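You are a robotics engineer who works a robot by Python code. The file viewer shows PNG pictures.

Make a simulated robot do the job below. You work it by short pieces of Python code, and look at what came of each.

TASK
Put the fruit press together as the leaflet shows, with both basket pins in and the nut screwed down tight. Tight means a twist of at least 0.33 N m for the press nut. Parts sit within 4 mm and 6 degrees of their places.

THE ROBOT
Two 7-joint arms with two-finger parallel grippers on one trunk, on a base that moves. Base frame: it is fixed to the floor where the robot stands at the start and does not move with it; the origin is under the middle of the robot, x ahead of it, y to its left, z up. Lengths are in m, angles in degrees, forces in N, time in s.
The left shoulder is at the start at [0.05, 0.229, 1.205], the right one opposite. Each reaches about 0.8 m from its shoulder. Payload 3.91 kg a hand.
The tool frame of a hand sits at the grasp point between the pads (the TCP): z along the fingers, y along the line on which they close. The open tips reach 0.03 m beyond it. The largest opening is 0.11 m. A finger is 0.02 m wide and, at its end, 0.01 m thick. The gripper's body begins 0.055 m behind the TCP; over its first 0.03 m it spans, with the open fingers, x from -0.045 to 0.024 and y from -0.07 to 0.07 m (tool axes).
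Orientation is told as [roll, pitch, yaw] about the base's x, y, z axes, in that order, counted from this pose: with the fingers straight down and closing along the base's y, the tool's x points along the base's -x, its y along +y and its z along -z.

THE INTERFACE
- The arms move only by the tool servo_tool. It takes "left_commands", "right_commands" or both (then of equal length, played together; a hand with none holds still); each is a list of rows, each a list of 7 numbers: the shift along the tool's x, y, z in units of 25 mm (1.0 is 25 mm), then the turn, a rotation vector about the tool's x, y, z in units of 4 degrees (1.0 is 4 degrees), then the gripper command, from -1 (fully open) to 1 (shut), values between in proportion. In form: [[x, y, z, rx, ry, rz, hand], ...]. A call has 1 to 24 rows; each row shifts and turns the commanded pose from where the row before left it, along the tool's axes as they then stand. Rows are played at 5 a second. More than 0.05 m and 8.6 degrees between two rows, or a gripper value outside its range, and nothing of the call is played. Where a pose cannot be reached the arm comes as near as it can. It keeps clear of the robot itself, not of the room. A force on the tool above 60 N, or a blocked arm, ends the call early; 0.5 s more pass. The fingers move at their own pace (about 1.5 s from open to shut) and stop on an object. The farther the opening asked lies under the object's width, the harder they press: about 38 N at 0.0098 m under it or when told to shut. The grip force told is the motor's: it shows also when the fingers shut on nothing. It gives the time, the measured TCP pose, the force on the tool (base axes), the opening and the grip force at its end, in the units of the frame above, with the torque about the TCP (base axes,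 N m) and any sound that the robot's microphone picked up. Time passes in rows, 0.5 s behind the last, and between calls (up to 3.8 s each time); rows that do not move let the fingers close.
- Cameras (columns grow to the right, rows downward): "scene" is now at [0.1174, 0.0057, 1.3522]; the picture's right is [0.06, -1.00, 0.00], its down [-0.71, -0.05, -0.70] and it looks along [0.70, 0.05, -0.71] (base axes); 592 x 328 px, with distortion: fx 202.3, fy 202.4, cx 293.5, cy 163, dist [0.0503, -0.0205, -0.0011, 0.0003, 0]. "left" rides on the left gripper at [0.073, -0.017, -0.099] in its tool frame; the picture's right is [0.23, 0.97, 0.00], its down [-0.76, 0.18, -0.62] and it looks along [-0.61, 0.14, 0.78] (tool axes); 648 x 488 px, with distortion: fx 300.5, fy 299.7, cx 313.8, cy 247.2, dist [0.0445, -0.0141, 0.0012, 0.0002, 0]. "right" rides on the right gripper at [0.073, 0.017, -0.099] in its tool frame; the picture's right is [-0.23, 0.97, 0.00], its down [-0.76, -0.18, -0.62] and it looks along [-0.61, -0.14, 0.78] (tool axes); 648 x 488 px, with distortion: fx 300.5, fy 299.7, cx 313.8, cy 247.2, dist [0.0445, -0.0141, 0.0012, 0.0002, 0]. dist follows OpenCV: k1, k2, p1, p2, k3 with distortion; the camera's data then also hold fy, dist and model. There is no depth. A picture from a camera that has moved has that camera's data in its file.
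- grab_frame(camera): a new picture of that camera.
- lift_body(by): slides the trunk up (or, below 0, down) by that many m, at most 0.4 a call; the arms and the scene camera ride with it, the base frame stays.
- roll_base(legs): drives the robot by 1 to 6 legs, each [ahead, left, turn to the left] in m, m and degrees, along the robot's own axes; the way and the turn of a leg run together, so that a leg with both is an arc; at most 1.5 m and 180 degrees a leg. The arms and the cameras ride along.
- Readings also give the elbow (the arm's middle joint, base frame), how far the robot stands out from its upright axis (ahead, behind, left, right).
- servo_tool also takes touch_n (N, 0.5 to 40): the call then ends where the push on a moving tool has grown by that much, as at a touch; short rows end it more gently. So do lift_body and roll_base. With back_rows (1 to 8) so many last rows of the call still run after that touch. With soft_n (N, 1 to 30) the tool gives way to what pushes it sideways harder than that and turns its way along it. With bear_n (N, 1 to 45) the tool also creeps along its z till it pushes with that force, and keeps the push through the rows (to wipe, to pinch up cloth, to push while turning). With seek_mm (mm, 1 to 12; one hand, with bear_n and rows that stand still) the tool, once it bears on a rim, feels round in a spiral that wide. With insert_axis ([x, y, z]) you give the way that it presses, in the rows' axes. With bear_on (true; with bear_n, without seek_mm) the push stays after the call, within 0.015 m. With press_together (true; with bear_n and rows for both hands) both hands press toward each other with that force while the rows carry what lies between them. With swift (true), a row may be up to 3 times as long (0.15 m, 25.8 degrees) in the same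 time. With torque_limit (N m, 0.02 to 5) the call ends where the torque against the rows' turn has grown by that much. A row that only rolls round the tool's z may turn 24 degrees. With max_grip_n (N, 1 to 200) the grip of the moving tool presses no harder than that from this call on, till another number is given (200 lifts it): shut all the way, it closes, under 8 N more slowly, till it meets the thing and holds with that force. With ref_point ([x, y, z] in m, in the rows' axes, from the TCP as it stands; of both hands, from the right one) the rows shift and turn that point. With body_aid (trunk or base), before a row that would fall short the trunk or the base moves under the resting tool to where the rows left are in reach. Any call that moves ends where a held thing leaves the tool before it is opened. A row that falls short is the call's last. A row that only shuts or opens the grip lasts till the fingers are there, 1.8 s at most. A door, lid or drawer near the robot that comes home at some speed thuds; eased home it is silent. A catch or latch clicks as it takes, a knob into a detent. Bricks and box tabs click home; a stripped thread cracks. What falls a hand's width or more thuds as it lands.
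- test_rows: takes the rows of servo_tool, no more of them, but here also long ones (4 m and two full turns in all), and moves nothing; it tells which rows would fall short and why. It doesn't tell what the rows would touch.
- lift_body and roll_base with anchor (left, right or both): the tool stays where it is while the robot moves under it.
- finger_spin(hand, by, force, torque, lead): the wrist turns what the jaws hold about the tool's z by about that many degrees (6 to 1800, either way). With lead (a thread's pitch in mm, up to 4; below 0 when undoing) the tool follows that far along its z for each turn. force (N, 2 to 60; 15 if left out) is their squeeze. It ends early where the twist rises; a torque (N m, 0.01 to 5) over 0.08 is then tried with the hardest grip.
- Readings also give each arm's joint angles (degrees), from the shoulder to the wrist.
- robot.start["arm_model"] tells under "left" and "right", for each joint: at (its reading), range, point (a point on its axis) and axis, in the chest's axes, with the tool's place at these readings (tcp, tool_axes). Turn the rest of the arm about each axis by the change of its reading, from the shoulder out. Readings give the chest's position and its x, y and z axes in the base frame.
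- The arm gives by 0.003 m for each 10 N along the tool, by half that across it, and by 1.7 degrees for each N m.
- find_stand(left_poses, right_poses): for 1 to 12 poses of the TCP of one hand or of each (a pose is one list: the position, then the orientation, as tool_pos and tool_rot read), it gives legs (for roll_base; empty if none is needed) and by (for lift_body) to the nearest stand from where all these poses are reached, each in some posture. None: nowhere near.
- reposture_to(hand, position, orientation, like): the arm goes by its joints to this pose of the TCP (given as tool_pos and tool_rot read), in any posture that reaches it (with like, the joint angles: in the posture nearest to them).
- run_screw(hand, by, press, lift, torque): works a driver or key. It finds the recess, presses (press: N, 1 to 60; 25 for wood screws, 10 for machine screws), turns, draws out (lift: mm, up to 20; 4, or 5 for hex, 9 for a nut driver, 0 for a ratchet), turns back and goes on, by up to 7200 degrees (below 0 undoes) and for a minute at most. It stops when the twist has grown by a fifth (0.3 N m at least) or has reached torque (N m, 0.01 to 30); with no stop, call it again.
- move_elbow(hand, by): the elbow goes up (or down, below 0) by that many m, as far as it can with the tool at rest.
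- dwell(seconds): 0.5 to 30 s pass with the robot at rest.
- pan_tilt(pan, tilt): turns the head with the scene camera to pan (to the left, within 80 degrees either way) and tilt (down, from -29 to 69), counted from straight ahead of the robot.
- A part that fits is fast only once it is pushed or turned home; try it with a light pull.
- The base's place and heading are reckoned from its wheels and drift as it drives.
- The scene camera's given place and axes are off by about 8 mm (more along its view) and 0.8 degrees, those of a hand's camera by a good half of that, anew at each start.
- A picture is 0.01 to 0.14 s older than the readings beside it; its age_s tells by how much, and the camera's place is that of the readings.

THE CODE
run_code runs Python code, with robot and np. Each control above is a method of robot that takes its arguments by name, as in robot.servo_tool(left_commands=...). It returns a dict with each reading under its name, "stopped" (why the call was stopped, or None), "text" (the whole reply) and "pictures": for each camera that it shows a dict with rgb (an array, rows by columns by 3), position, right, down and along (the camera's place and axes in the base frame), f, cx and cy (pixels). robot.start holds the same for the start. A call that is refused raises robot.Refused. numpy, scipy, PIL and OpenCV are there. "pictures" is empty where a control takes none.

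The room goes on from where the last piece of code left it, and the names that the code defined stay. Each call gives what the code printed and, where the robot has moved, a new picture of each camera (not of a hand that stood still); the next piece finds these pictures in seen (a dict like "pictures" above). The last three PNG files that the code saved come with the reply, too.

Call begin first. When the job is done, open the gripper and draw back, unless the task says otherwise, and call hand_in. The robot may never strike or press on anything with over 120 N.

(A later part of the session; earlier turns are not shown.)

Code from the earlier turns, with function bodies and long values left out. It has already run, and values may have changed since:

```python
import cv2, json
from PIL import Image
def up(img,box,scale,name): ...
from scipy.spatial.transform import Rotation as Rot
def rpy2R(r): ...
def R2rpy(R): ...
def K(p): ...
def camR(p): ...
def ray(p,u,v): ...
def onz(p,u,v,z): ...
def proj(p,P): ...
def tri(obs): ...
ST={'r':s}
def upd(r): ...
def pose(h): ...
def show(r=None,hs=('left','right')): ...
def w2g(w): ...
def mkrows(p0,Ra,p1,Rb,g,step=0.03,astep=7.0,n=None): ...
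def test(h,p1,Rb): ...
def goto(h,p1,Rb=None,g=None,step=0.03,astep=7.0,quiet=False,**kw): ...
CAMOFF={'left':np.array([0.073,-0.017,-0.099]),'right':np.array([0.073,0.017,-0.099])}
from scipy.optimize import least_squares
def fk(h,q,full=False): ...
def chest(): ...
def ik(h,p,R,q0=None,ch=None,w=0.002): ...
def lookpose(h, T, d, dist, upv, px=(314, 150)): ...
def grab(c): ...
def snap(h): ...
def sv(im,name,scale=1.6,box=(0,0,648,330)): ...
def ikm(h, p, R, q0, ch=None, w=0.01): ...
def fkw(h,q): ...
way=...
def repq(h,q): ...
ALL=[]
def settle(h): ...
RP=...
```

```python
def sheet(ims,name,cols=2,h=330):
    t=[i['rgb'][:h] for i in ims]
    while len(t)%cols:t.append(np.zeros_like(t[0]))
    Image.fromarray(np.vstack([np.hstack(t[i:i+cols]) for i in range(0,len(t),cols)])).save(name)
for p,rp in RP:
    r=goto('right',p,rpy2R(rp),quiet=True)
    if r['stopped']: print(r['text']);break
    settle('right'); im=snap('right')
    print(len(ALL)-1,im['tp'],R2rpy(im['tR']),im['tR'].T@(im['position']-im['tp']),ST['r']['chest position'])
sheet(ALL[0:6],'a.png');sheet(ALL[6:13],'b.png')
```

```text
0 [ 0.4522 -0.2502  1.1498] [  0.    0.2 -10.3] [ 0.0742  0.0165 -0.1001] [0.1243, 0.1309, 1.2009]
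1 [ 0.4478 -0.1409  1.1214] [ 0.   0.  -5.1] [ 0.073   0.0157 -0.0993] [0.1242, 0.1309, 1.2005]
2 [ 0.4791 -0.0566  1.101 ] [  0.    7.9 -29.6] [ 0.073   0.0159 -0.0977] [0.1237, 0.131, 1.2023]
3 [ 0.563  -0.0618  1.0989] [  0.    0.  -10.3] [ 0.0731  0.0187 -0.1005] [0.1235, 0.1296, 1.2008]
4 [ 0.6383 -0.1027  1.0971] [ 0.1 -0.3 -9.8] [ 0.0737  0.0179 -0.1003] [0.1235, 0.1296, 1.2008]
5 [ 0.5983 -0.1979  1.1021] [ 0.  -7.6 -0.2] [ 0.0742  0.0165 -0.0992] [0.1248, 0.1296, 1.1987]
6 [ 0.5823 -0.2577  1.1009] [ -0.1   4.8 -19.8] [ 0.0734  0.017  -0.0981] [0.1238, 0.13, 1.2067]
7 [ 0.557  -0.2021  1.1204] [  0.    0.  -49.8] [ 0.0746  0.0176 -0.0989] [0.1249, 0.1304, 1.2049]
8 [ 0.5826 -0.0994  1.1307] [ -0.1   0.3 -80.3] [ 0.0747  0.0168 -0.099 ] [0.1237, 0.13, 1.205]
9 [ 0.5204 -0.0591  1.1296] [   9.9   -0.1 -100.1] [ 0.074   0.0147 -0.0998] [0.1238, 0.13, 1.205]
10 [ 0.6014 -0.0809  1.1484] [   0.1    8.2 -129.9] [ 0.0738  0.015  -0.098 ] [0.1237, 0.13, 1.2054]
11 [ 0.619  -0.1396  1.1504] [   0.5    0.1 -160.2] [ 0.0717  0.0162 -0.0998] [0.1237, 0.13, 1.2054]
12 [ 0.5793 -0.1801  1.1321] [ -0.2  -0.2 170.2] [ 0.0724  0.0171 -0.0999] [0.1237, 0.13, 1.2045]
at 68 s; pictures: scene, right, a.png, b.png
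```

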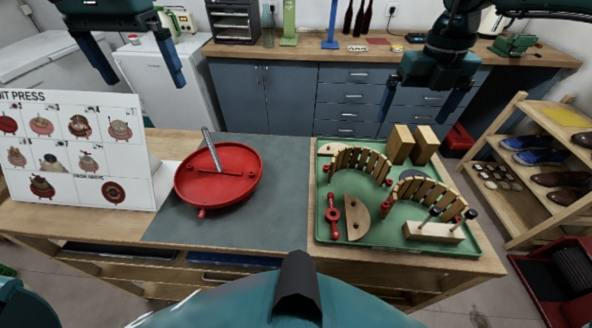

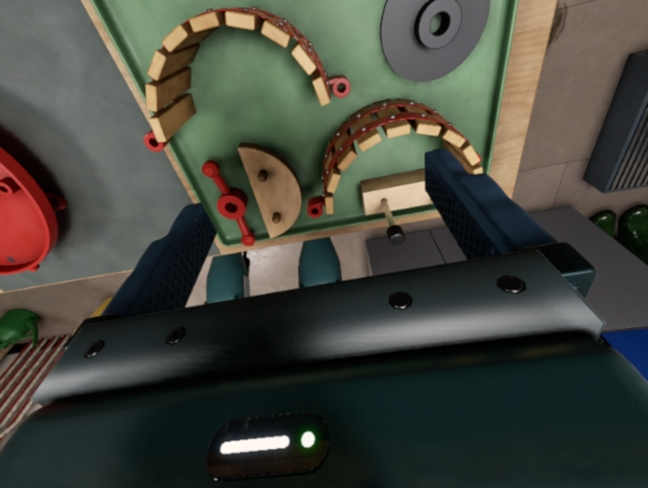

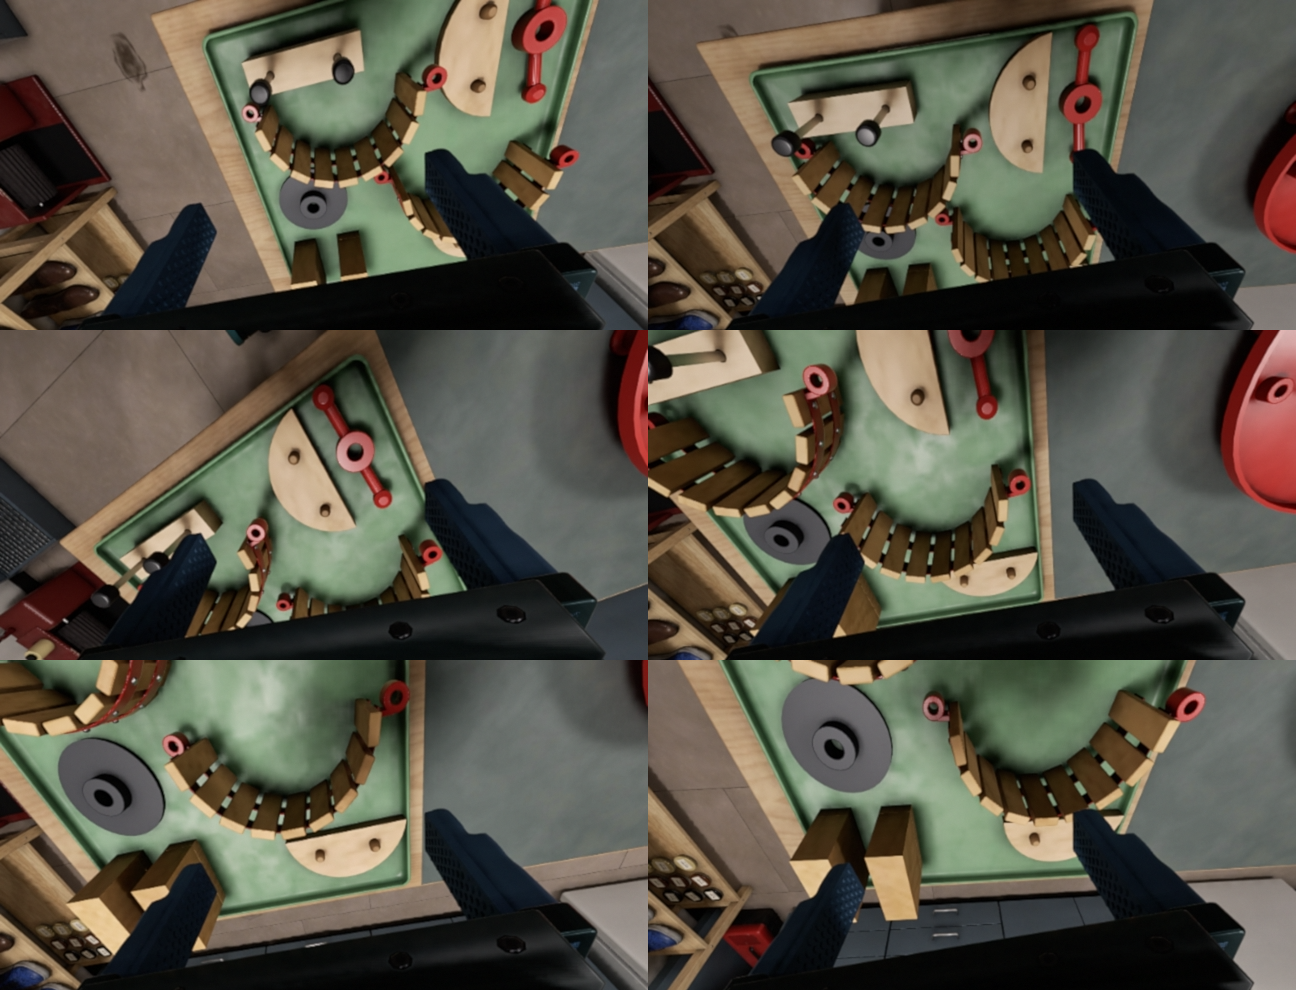

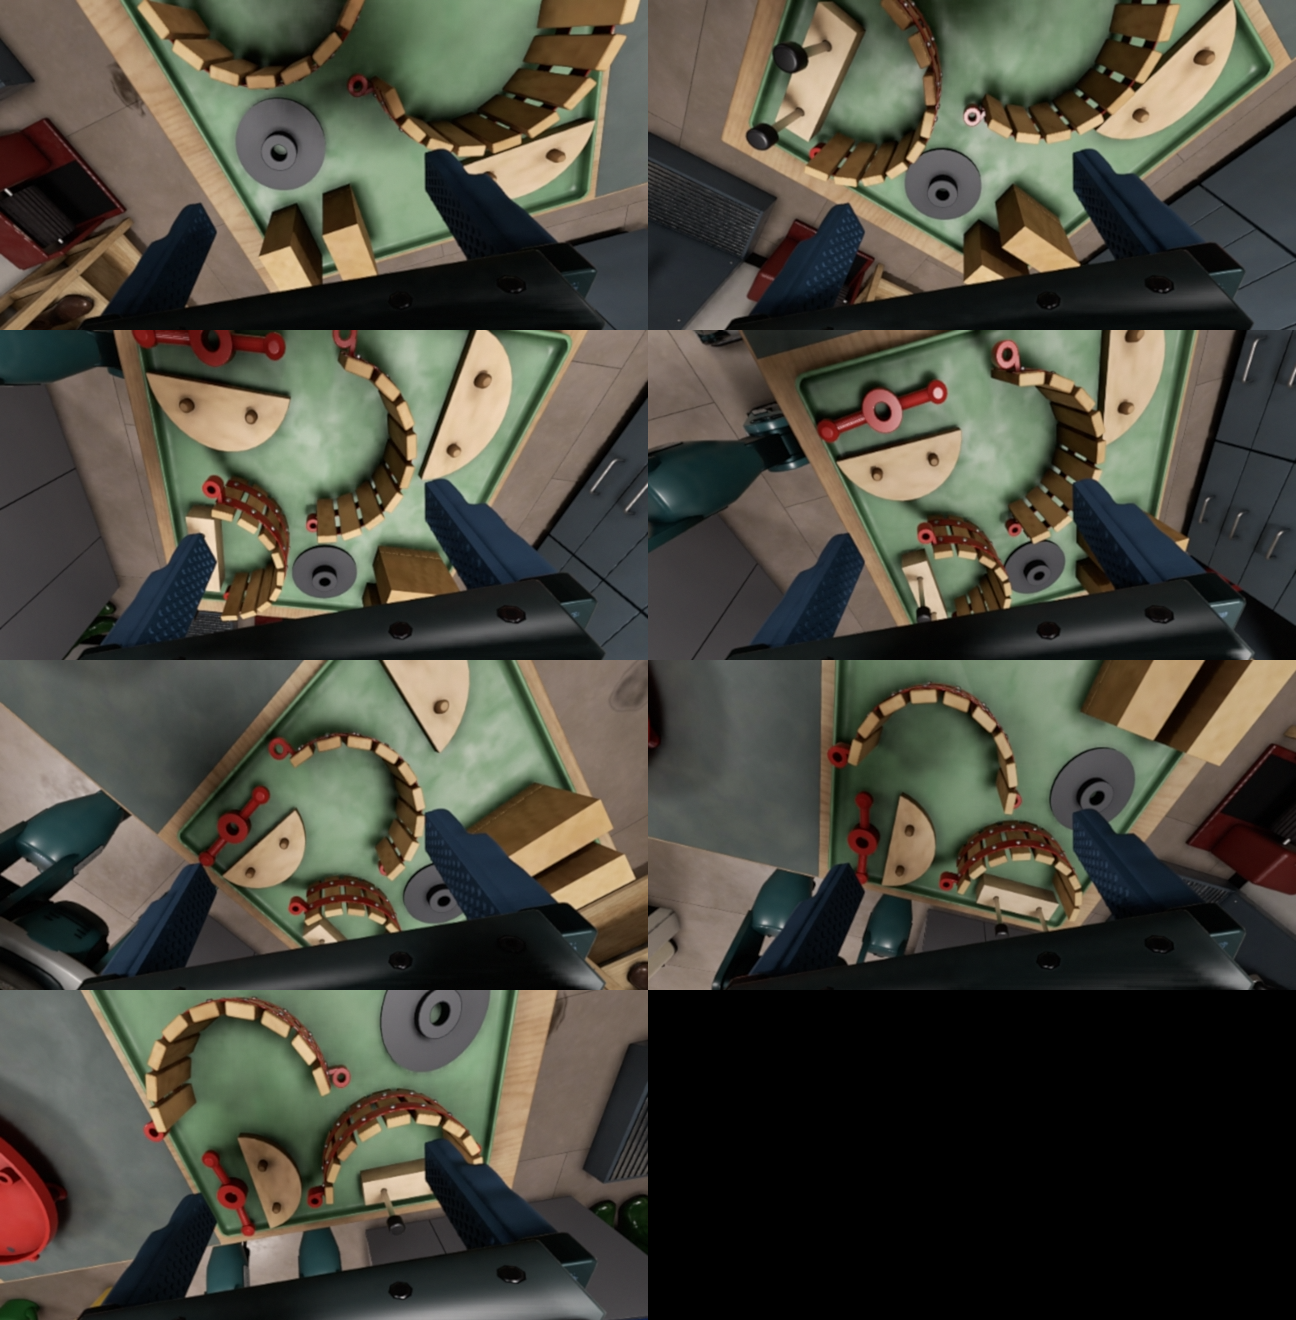

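```python
goto('right',[0.45,-0.3,1.2],rpy2R([0,0,-90]),quiet=True)
LP=[([0.58,0.30,1.17],[0,0,-10]),([0.55,0.22,1.13],[0,0,10]),([0.62,0.24,1.16],[0,8,20]),([0.60,0.15,1.13],[0,0,50]),([0.66,0.17,1.15],[-8,0,80]),([0.69,0.22,1.17],[0,0,120]),([0.72,0.27,1.17],[0,0,160]),
 ([0.68,0.08,1.14],[0,0,165]),([0.60,0.0,1.12],[0,0,100]),([0.58,0.03,1.10],[0,0,20]),([0.50,0.02,1.10],[0,0,-25])]
for p,rp in LP: print(p,rp,ikm('left',p,rpy2R(rp),q0=[110,35,-88,72,-76,100,-130+rp[2]]))
```

```text
[0.58, 0.3, 1.17] [0, 0, -10] (array([ 122.,   54., -102.,  105.,  -68.,   99., -128.]), 0.0, 0.0, array([0.423, 0.551, 1.308]))
[0.55, 0.22, 1.13] [0, 0, 10] (array([ 118.,   44., -102.,  111.,  -69.,   90.,  -94.]), 0.0, 0.0, array([0.457, 0.506, 1.313]))
[0.62, 0.24, 1.16] [0, 8, 20] (array([ 118.,   40., -105.,   88.,  -61.,   96., -103.]), 0.0, 0.0, array([0.465, 0.488, 1.32 ]))
[0.6, 0.15, 1.13] [0, 0, 50] (array([ 115.,   28., -104.,   93.,  -68.,   88.,  -58.]), 0.0, 0.0, array([0.488, 0.429, 1.323]))
[0.66, 0.17, 1.15] [-8, 0, 80] (array([ 115.,   30., -103.,   86.,  -75.,   87.,  -36.]), 0.0, 0.0, array([0.487, 0.436, 1.321]))
[0.69, 0.22, 1.17] [0, 0, 120] (array([ 117.,   30., -107.,   72.,  -67.,   95.,  -10.]), 0.0, 0.0, array([0.484, 0.436, 1.328]))
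[0.72, 0.27, 1.17] [0, 0, 160] (array([ 116.,   32., -107.,   65.,  -69.,   96.,   21.]), 0.0, 0.0, array([0.483, 0.45 , 1.319]))
[0.68, 0.08, 1.14] [0, 0, 165] (array([ 111.,    9., -104.,   58.,  -67.,   92.,   43.]), 0.0, 0.0, array([0.504, 0.323, 1.311]))
[0.6, 0.0, 1.12] [0, 0, 100] (array([ 110.,    1., -101.,   67.,  -67.,   88.,   -6.]), 0.0, 0.0, array([0.498, 0.283, 1.31 ]))
[0.58, 0.03, 1.1] [0, 0, 20] (array([ 110.,    8., -102.,   80.,  -69.,   85.,  -81.]), 0.0, 0.0, array([0.505, 0.321, 1.307]))
[0.5, 0.02, 1.1] [0, 0, -25] (array([ 112.,    8.,  -99.,   95.,  -69.,   83., -111.]), 0.0, 0.0, array([0.501, 0.319, 1.318]))
at 71 s; pictures: scene, right
```

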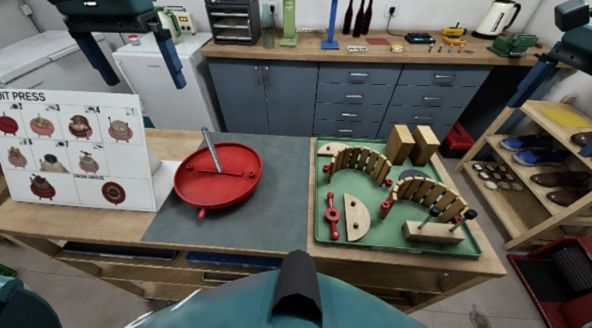

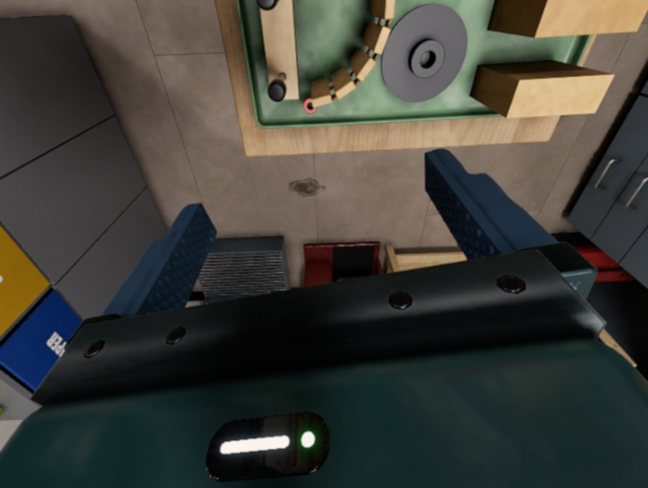

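```python
def snap(h):
    im=grab(h); p,R=pose(h); r=ST['r']; im['tp']=p; im['tR']=R; im['hand']=h; im['base']=np.array(r['robot x, y, heading']); im['q']=np.array(r[h+'_joint angles']); im['ch']=chest(); ALL.append(im); return im
for p,rp in LP:
    r=goto('left',p,rpy2R(rp),quiet=True)
    if r['stopped']: print(r['text']);break
    settle('left'); im=snap('left')
    print(len(ALL)-1,im['tp'],R2rpy(im['tR']),im['tR'].T@(im['position']-im['tp']),ST['r']['chest position'],fkw('left',im['q'])[0]-im['tp'])
sheet(ALL[13:19],'a.png');sheet(ALL[19:24],'b.png')
```

```text
13 [0.579  0.2999 1.1698] [ 0.1  0.1 -9.8] [ 0.0714 -0.017  -0.0992] [0.123, 0.1305, 1.206] [-0.0007  0.     -0.0007]
14 [0.5497 0.2173 1.129 ] [-0.1  0.   9.9] [ 0.0729 -0.0162 -0.0989] [0.1244, 0.1306, 1.2075] [0.0002 0.0006 0.0018]
15 [0.6199 0.2426 1.1596] [-0.1  7.8 20. ] [ 0.0707 -0.0173 -0.0999] [0.1241, 0.1309, 1.2055] [-0.0001  0.0013  0.0007]
16 [0.5996 0.1488 1.1307] [-0.2  0.1 49.6] [ 0.072  -0.0172 -0.0997] [0.1236, 0.1309, 1.2042] [-0.0007  0.0008  0.0007]
17 [0.6598 0.1716 1.1505] [-7.8  0.  80.2] [ 0.0727 -0.0177 -0.0996] [0.1235, 0.1312, 1.2062] [-0.0009  0.0004  0.0001]
18 [0.691  0.2189 1.1704] [  0.2  -0.1 120.1] [ 0.0731 -0.0181 -0.0992] [0.1239, 0.1296, 1.2042] [-0.0003 -0.0008 -0.0003]
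19 [0.7217 0.2714 1.1697] [ -0.4  -0.1 159.9] [ 0.0743 -0.0161 -0.1001] [0.1237, 0.1301, 1.2053] [-0.0008 -0.0017  0.0005]
20 [0.6779 0.0793 1.1419] [  0.    0.  164.9] [ 0.0749 -0.0176 -0.0993] [0.1237, 0.1302, 1.2055] [ 0.     -0.0005 -0.0011]
21 [ 0.6023 -0.0007  1.1197] [ -0.    0.1 100.3] [ 0.0722 -0.0159 -0.1012] [0.1237, 0.1302, 1.2055] [-0.0014 -0.0004  0.0001]
22 [0.5793 0.03   1.1008] [-0.3 -0.2 20. ] [ 0.0719 -0.0164 -0.0988] [0.1242, 0.13, 1.2023] [-0.0011 -0.0003 -0.001 ]
23 [0.5013 0.0194 1.0982] [  0.1   0.1 -25.2] [ 0.0732 -0.0159 -0.1005] [0.1228, 0.1301, 1.206] [-0.0024  0.0005  0.0007]
at 95 s; pictures: scene, left, a.png, b.png
```

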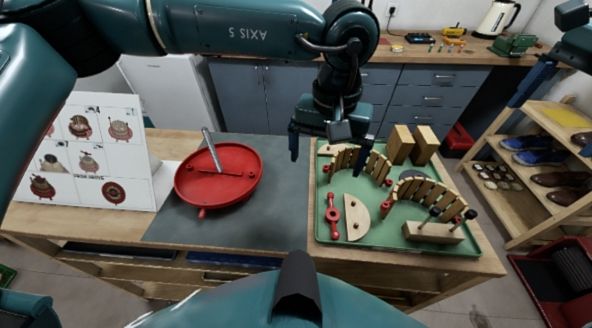

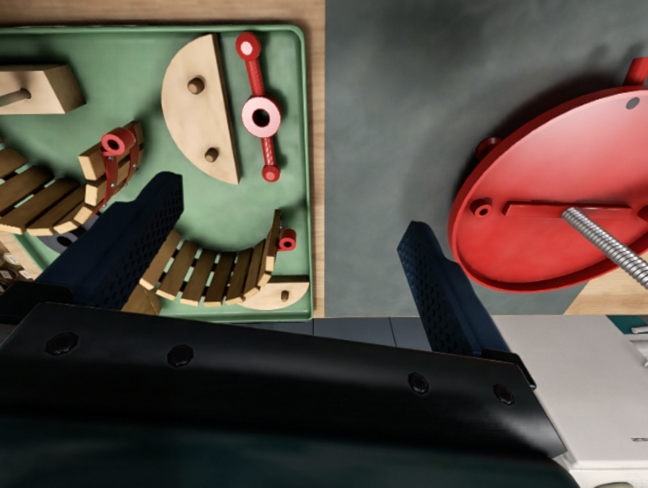

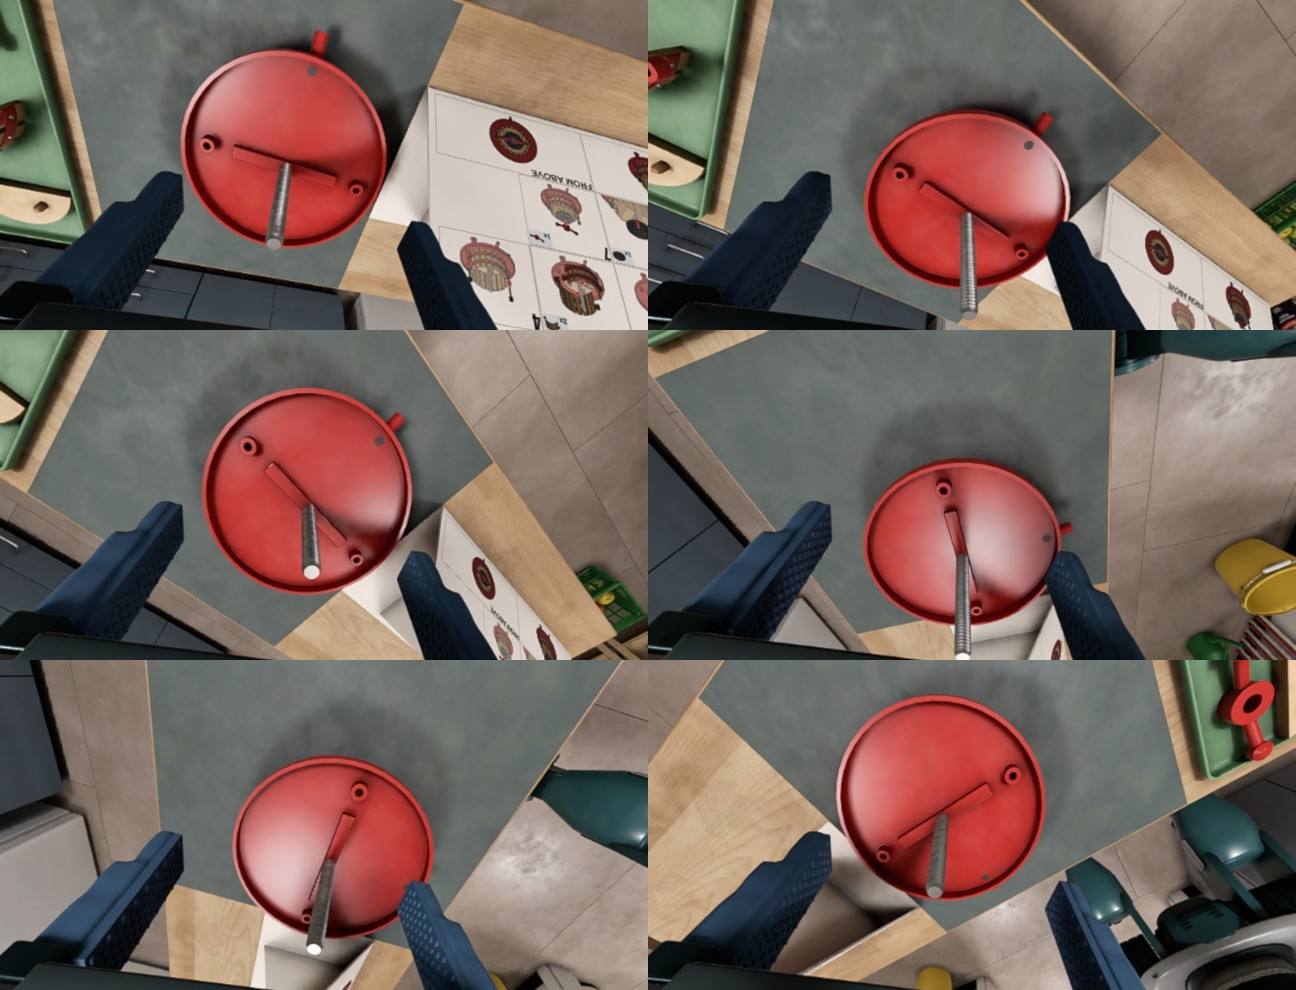

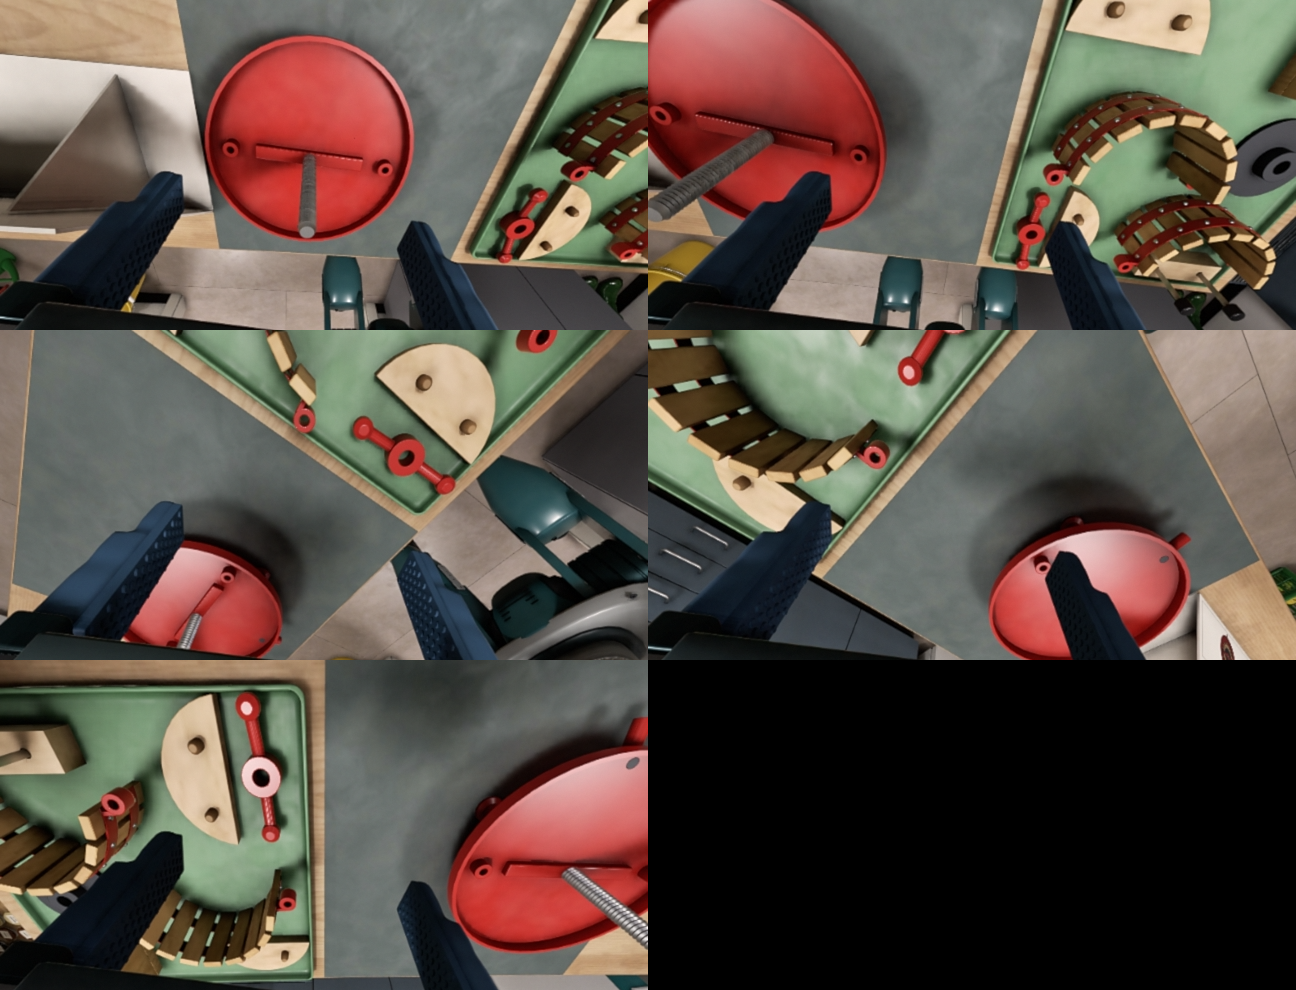

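```python
MASK={}
m=np.full((488,648),255,np.uint8);cv2.fillPoly(m,[np.array([(0,275),(35,272),(105,195),(130,192),(160,164),(190,168),(190,215),(132,305),(425,345),(390,245),(410,214),(435,218),(450,250),(470,258),(510,345),(648,400),(648,488),(0,488)])],0);MASK['left']=m
m=np.full((488,648),255,np.uint8);cv2.fillPoly(m,[np.array([(0,400),(70,315),(100,305),(145,240),(185,198),(208,198),(223,230),(198,296),(458,255),(418,190),(420,146),(450,142),(472,167),(495,170),(560,238),(600,245),(648,380),(648,488),(0,488)])],0);MASK['right']=m
def rect(im,z,x0,x1,y0,y1,res=0.001,mask=True):
    # top view: rows run toward -x, columns toward -y
    xs=np.arange(x1,x0,-res);ys=np.arange(y1,y0,-res)
    X,Y=np.meshgrid(xs,ys,indexing='ij');Pp=np.stack([X,Y,np.full_like(X,z)],-1).reshape(-1,3)
    Q=(Pp-im['position'])@camR(im);x=Q[:,0]/Q[:,2];y=Q[:,1]/Q[:,2];k1,k2,p1,p2,_=im['dist'];r2=x*x+y*y;g=1+k1*r2+k2*r2*r2
    u=im['f']*(x*g+2*p1*x*y+p2*(r2+2*x*x))+im['cx'];v=im['fy']*(y*g+p1*(r2+2*y*y)+2*p2*x*y)+im['cy']
    bad=(Q[:,2]<0.02)|(r2>2.2);u[bad]=-10;v[bad]=-10
    u=u.reshape(X.shape).astype('f4');v=v.reshape(X.shape).astype('f4')
    out=cv2.remap(im['rgb'],u,v,cv2.INTER_CUBIC)
    mk=cv2.remap(MASK[im['hand']] if mask and 'hand' in im else np.full(im['rgb'].shape[:2],255,np.uint8),u,v,cv2.INTER_NEAREST)
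    return out,mk,u,v
sift=cv2.SIFT_create(contrastThreshold=0.008,edgeThreshold=8)
FE=[]
for im in ALL:
    o,mk,u,v=rect(im,0.87,0.3,0.95,-0.5,0.55,0.001)
    g=cv2.cvtColor(o,cv2.COLOR_RGB2GRAY);mk=cv2.erode(mk,np.ones((13,13),np.uint8))
    kp=sift.detect(g,mk);seenk=set();k2=[]
    for k in kp:
        key=(round(k.pt[0],1),round(k.pt[1],1))
        if key in seenk or k.size>16:continue
        seenk.add(key);k.angle=0;k2.append(k)
    kp,de=sift.compute(g,k2)
    pt=np.array([k.pt for k in kp],'f4')-0.25
    uv=np.c_[cv2.remap(u,pt[:,:1],pt[:,1:],cv2.INTER_LINEAR),cv2.remap(v,pt[:,:1],pt[:,1:],cv2.INTER_LINEAR)]
    de=np.sqrt(de/de.sum(1,keepdims=True));FE.append((pt,uv,de))
print([len(f[0]) for f in FE])
def rays(p,uv):
    x=cv2.undistortPoints(np.array(uv,float).reshape(-1,1,2),K(p),np.array(p['dist'],float)).reshape(-1,2)
    d=np.c_[x,np.ones(len(x))]@camR(p).T;return d/np.linalg.norm(d,axis=1,keepdims=True)
MT=[];bf=cv2.BFMatcher()
for i in range(len(ALL)):
    for j in range(i):
        ms=bf.knnMatch(FE[i][2],FE[j][2],k=2);ms=[a for a,b in ms if a.distance<0.75*b.distance]
        if not ms:continue
        a=np.array([m.queryIdx for m in ms]);b=np.array([m.trainIdx for m in ms])
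        d1=rays(ALL[i],FE[i][1][a]);d2=rays(ALL[j],FE[j][1][b]);o1=ALL[i]['position'];o2=ALL[j]['position']
        n=np.cross(d1,d2);nn=(n*n).sum(1);t1=(np.cross(o2-o1,d2)*n).sum(1)/nn;dist=np.abs(n@(o2-o1))/np.sqrt(nn);Xz=(o1+d1*t1[:,None])[:,2]
        ok=(dist<0.01)&(Xz>0.82)&(Xz<1.08)
        for x,y in zip(a[ok],b[ok]):MT.append((i,x,j,y))
print(len(MT))
C=np.zeros((len(ALL),)*2,int)
for i,x,j,y in MT:C[i,j]+=1;C[j,i]+=1
print(C.sum(1))
```

```text
[609, 520, 457, 552, 573, 427, 495, 746, 673, 631, 611, 565, 628, 488, 579, 596, 644, 535, 721, 746, 957, 433, 437, 604]
2793
[227 207 230 354 278 225 290 310 358 297 265 201 219 210 248 288 179 201
 132 144 181 150 136 256]
at 95 s; pictures: none, as the robot has not moved
```

```python
par={}
def fnd(a):
    while par.setdefault(a,a)!=a: par[a]=par[par[a]];a=par[a]
    return a
for i,x,j,y in MT: par[fnd((i,x))]=fnd((j,y))
TK={}
for a in list(par): TK.setdefault(fnd(a),[]).append(a)
TK=[t for t in TK.values() if len({i for i,_ in t})==len(t)]
print(len(TK),np.bincount([len(t) for t in TK]))
oi=np.array([i for t in TK for i,_ in t]);ot=np.array([k for k,t in enumerate(TK) for _ in t]);ouv=np.array([FE[i][1][x] for t in TK for i,x in t])
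oxy=cv2.undistortPoints(ouv.astype(float).reshape(-1,1,2),K(ALL[0]),np.array(ALL[0]['dist'])).reshape(-1,2)
NOMR={'left':None,'right':None}
for h in NOMR: NOMR[h]=Rot.from_matrix([im['tR'].T@camR(im) for im in ALL if im['hand']==h]).mean().as_matrix()
NOMP={h:np.mean([im['tR'].T@(im['position']-im['tp']) for im in ALL if im['hand']==h],0) for h in NOMR};print(NOMP)
N=len(ALL);hi=np.array([0 if im['hand']=='left' else 1 for im in ALL])
Rg=np.array([Rot.from_matrix(camR(im)).as_matrix() for im in ALL]);Pg=np.array([im['position'] for im in ALL])
def cams(x):
    he=x[:12].reshape(2,6);d=x[12:12+6*N].reshape(N,6)
    Rc=Rg@Rot.from_rotvec(he[hi,3:]).as_matrix();Pc=Pg+np.einsum('nij,nj->ni',Rg,he[hi,:3])
    return Rot.from_rotvec(d[:,3:]).as_matrix()@Rc,Pc+d[:,:3]
def reproj(x,keep):
    Rc,Pc=cams(x);i=oi[keep];t=ot[keep];xy=oxy[keep]
    d=np.einsum('nij,nj->ni',Rc[i],np.c_[xy,np.ones(len(xy))]);d/=np.linalg.norm(d,axis=1,keepdims=True)
    M=np.eye(3)-d[:,:,None]*d[:,None,:];A=np.zeros((len(TK),3,3))+1e-9*np.eye(3);b=np.zeros((len(TK),3))
    np.add.at(A,t,M);np.add.at(b,t,np.einsum('nij,nj->ni',M,Pc[i]));X=np.linalg.solve(A,b[...,None])[...,0]
    Q=np.einsum('nji,nj->ni',Rc[i],X[t]-Pc[i]);return (Q[:,:2]/Q[:,2:]-xy)*300,X
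def res(x,keep):
    e,_=reproj(x,keep);e=e.ravel()/0.4;e=np.sign(e)*np.sqrt(2*np.log1p(e*e/2))
    d=x[12:].reshape(N,6);he=x[:12].reshape(2,6)
    return np.r_[e,(d[:,:3]/0.0007).ravel(),(d[:,3:]/np.radians(0.1)).ravel(),(he[:,:3]/0.004).ravel(),(he[:,3:]/0.008).ravel()]
x=np.zeros(12+6*N);keep=np.ones(len(oi),bool)
for thr in (3,1.2,None):
    sol=least_squares(res,x,args=(keep,),x_scale=0.001,max_nfev=25);x=sol.x
    e,X=reproj(x,np.ones(len(oi),bool));en=np.linalg.norm(e,axis=1)
    print(np.median(en[keep]),keep.sum(),x[:12].reshape(2,6)*[1e3,1e3,1e3,57.3,57.3,57.3])
    if thr:
        badt=np.unique(ot[en>thr]);keep=~np.isin(ot,badt)
cov=np.linalg.inv(sol.jac.T@sol.jac);print('sd',np.sqrt(np.diag(cov))[:12].reshape(2,6)*[1e3,1e3,1e3,57.3,57.3,57.3])
d=x[12:].reshape(N,6);print('pose noise',d.std(0)*[1e3,1e3,1e3,57.3,57.3,57.3])
Rc,Pc=cams(x);he=x[:12].reshape(2,6)
dt=np.array([Pc[k]-Rg[k]@he[hi[k],:3]-(im['tp']+im['tR']@NOMP[im['hand']]) for k,im in enumerate(ALL)]);print('vs tool reading',dt.std(0)*1e3)
good=np.unique(ot[keep]);hh,ee=np.histogram(X[good,2],np.arange(0.84,1.0,0.002));print([(round(float(a),3),int(b)) for a,b in zip(ee,hh) if b>5])
```

```text
998 [  0   0 642 193  81  44  18  11   1   2   4   2]
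{'left': array([ 0.0726, -0.0169, -0.0997]), 'right': array([ 0.0735,  0.0166, -0.0993])}
0.2968089986523874 2680 [[ 7.7207 -9.5505 -0.4354 -0.5255 -0.0398  0.386 ]
 [ 2.975   1.6322 -1.6694 -0.2853 -0.341   0.4052]]
0.25830241966324363 2441 [[ 7.8554 -9.4806 -0.3212 -0.5094 -0.0576  0.3916]
 [ 3.0651  1.6818 -1.6708 -0.2736 -0.351   0.4004]]
0.21486253236096647 2107 [[ 7.9822 -9.2531 -0.4403 -0.4893 -0.066   0.3976]
 [ 3.0293  1.6228 -1.9885 -0.3055 -0.3333  0.3786]]
sd [[0.3764 1.1847 1.4939 0.0537 0.0596 0.0581]
 [0.3128 1.1532 1.5038 0.0491 0.0569 0.0613]]
pose noise [0.3933 0.4952 0.5138 0.053  0.0548 0.0581]
vs tool reading [0.8997 0.5125 0.6823]
[(0.85, 7), (0.852, 35), (0.854, 140), (0.856, 104), (0.858, 31), (0.86, 29), (0.862, 28), (0.864, 24), (0.866, 13), (0.868, 8), (0.87, 11), (0.872, 7), (0.874, 13), (0.876, 16), (0.878, 22), (0.88, 16), (0.882, 14), (0.884, 16), (0.886, 21), (0.888, 13), (0.89, 12), (0.892, 11), (0.894, 6), (0.896, 15), (0.898, 14), (0.9, 7), (0.902, 8), (0.904, 6), (0.908, 8), (0.932, 7), (0.934, 6), (0.938, 9), (0.94, 6), (0.952, 10), (0.954, 35), (0.956, 16)]
at 95 s; pictures: none, as the robot has not moved
```

```python
HE={'left':he[0].copy(),'right':he[1].copy()}
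def corr(im):
    # corrected copy of a hand picture (camera mount), position averaged over both readings
    h=im['hand'];Rg_=Rot.from_matrix(camR(im)).as_matrix();o=dict(im)
    pos=np.array(im['position'],float)
    if 'tp' in im: pos=(pos+im['tp']+im['tR']@CAMOFF[h])/2
    Rc_=Rg_@Rot.from_rotvec(HE[h][3:]).as_matrix();o['position']=pos+Rg_@HE[h][:3]
    o['right'],o['down'],o['along']=Rc_.T;return o
CAL=[]
for k,im in enumerate(ALL):
    o=dict(im);o['position']=Pc[k];o['right'],o['down'],o['along']=Rc[k].T;CAL.append(o)
def toolcam(h,cal=True):
    o=dict(ALL[0]);R_=NOMR[h]@(Rot.from_rotvec(HE[h][3:]).as_matrix() if cal else np.eye(3));o['position']=CAMOFF[h]+(NOMR[h]@HE[h][:3] if cal else 0);o['right'],o['down'],o['along']=R_.T;return o
def crop(im,c,rad,sc,pts=(),grid=True):
    x0=int(round(c[0]))-rad;y0=int(round(c[1]))-rad
    M=np.array([[sc,0,-x0*sc+(sc-1)/2],[0,sc,-y0*sc+(sc-1)/2]],float)
    o=cv2.warpAffine(im['rgb'],M,(2*rad*sc,2*rad*sc),flags=cv2.INTER_CUBIC)
    for col,ps in pts:
        for u,v in ps:
            a=M@[u,v,1];cv2.circle(o,(int(round(a[0])),int(round(a[1]))),2,col,-1)
    return o
ts=[]
for h,k in(('left',16),('right',3)):
    print(h,toolcam(h)['position'])
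    for sg in(-1,1):
        pts=[[x_,sg*y_,0.03] for x_ in(-0.01,0.01) for y_ in(0.055,0.065)]+[[x_,sg*0.055,z_] for x_ in(-0.01,0.01) for z_ in(0.02,0.01,0,-0.01)]
        a=proj(toolcam(h),pts);b=proj(toolcam(h,False),pts)
        im_=dict(ALL[k]);im_['rgb']=(255*(ALL[k]['rgb']/255.)**0.6).astype('u1')
        ts.append(crop(im_,a[:4].mean(0)+[0,15],45,6,[((255,255,0),a),((255,0,0),b)]))
Image.fromarray(np.vstack([np.hstack(ts[:2]),np.hstack(ts[2:])])).save('a.png')
```

```text
left [ 0.0821 -0.0109 -0.0936]
right [ 0.0723  0.0199 -0.1016]
at 95 s; pictures: a.png
```

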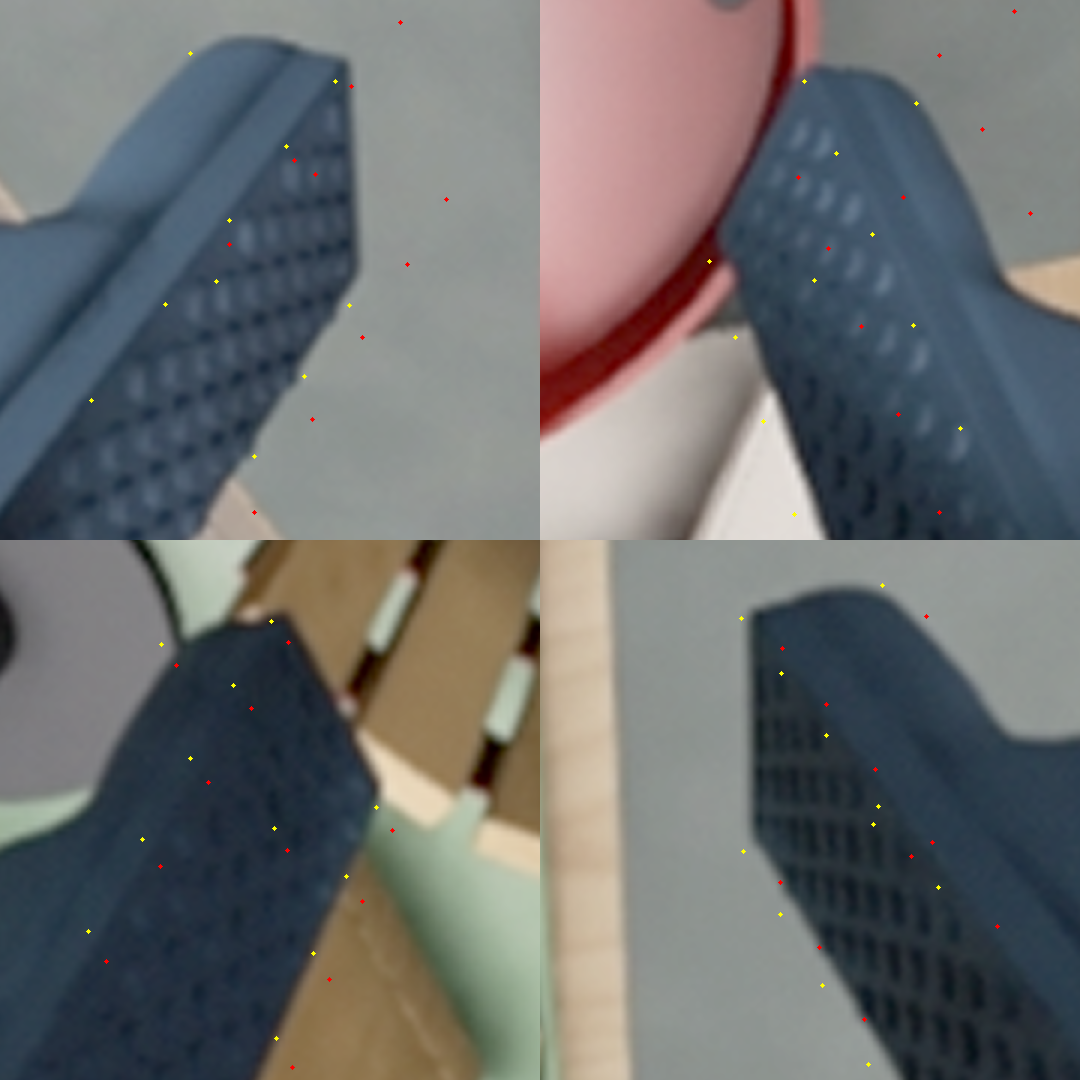

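```python
FP=np.array([[0.01,-0.055,0.03],[-0.01,-0.055,0.03],[0.01,0.055,0.03],[-0.01,0.055,0.03]])
FO={'left':proj(toolcam('left'),FP)+np.array([(2,-3.3),(1.5,-5.5),(1.3,-2.2),(1.5,-3.8)]),'right':proj(toolcam('right'),FP)+np.array([(2.7,-1.5),(0.7,-3.3),(1.5,-1),(1.8,-2.2)])}
def res2(x,keep):
    he=x[:12].reshape(2,6);o=[]
    for k,h in enumerate(('left','right')):
        HE[h]=he[k].copy();o.append((proj(toolcam(h),FP*[x[-1]*100+1,1,1])-FO[h]).ravel()/0.8)
    return np.r_[res(x[:-1],keep),o[0],o[1],x[-1]/0.001]
sol=least_squares(res2,np.r_[x,0],args=(keep,),x_scale=0.001,max_nfev=25);x=sol.x[:-1];print(res2(sol.x,keep)[-17:]*0.8)
he=x[:12].reshape(2,6);HE={'left':he[0].copy(),'right':he[1].copy()};print(he*[1e3,1e3,1e3,57.3,57.3,57.3]);Rc,Pc=cams(x)
e,X=reproj(x,keep);print(np.median(np.linalg.norm(e,axis=1)))
hh,ee=np.histogram(X[good,2],np.arange(0.84,1.0,0.001));print([(round(float(a),3),int(b)) for a,b in zip(ee,hh) if b>7])
CAL=[]
for k,im in enumerate(ALL):
    o=dict(im);o['position']=Pc[k];o['right'],o['down'],o['along']=Rc[k].T;CAL.append(o)
def top(im,z,cx,cy,hw,res=0.0004,tick=0.01,pts=(),hy=None,gam=1):
    hy=hy or hw
    o,mk,u,v=rect(im,z,cx-hw,cx+hw,cy-hy,cy+hy,res,False);o=o.copy()
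    if gam!=1:o=(255*(o/255.)**gam).astype('u1')
    for P_ in pts: cv2.circle(o,(int(round((cy+hy-P_[1])/res)),int(round((cx+hw-P_[0])/res))),1,(0,255,255),-1)
    return o
def tile(ts,name,cols=3):
    ts=list(ts);hh=max(t.shape[0] for t in ts);ww=max(t.shape[1] for t in ts)
    ts=[np.pad(t,((0,hh-t.shape[0]),(0,ww-t.shape[1]),(0,0))) for t in ts]
    while len(ts)%cols:ts.append(np.zeros_like(ts[0]))
    Image.fromarray(np.vstack([np.hstack(ts[i:i+cols]) for i in range(0,len(ts),cols)])).save(name)
def T(*obs): 
    X_,r_=tri([(CAL[k],u,v) for k,u,v in obs]);return X_,r_
print('sockR',T((13,208,144),(14,252.5,174),(15,248,116),(16,295,159),(17,359,132),(18,364,116),(19,385,169)))
print('sockL',T((13,357,190),(14,373,254),(15,357,229),(16,328,281),(18,236,196),(19,231,149)))
print('top',T((13,274,242),(15,313,242),(17,314.5,288),(18,287,231),(19,307,232)))
print('drain',T((13,312,71),(14,381,145.5),(15,379,111),(16,398.5,208.5),(18,337,217)))
```

```text
[ 0.0913  0.927   0.2827  1.4504 -1.2741 -0.2069 -0.6964  0.0704 -0.5051
  0.3163  0.4266  0.6293 -1.0718  0.2077 -1.4552 -0.5158 -0.3761]
[[ 7.3742 -7.4464 -1.3349 -0.4305 -0.0298  0.3919]
 [ 2.4226  2.7565 -2.9513 -0.2956 -0.3001  0.363 ]]
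0.21847957146337754
[(0.853, 8), (0.854, 11), (0.855, 34), (0.856, 65), (0.857, 110), (0.858, 39), (0.859, 21), (0.86, 11), (0.861, 21), (0.862, 14), (0.863, 13), (0.864, 17), (0.865, 11), (0.866, 14), (0.877, 9), (0.879, 10), (0.88, 12), (0.881, 13), (0.884, 8), (0.886, 10), (0.887, 9), (0.888, 8), (0.889, 14), (0.898, 8), (0.899, 9), (0.901, 8), (0.955, 9), (0.956, 20), (0.957, 14), (0.958, 12)]
sockR (array([0.6334, 0.1872, 0.9133]), [0.001, 0.0005, 0.0004, 0.0006, 0.0003, 0.0007, 0.001])
sockL (array([0.682 , 0.3686, 0.9156]), [0.0016, 0.0008, 0.0009, 0.0009, 0.0013, 0.0013])
top (array([0.6575, 0.278 , 1.0629]), [0.0003, 0.0015, 0.0003, 0.0009, 0.0006])
drain (array([0.5538, 0.3059, 0.9036]), [0.0002, 0.0004, 0.0003, 0.0003, 0.0003])
at 95 s; pictures: none, as the robot has not moved
```

```python
tile([top(CAL[k],0.914,0.6575,0.278,0.06,0.00035,hy=0.125,gam=0.8) for k in(13,15,16,17,18,19)],'a.png',2)
ts=[crop(CAL[23],(560,210),88,6),crop(CAL[20],(120,130),88,6)]
tile(ts[:1],'b.png',1);tile(ts[1:],'c.png',1)
```

```text
at 95 s; pictures: a.png, b.png, c.png
```

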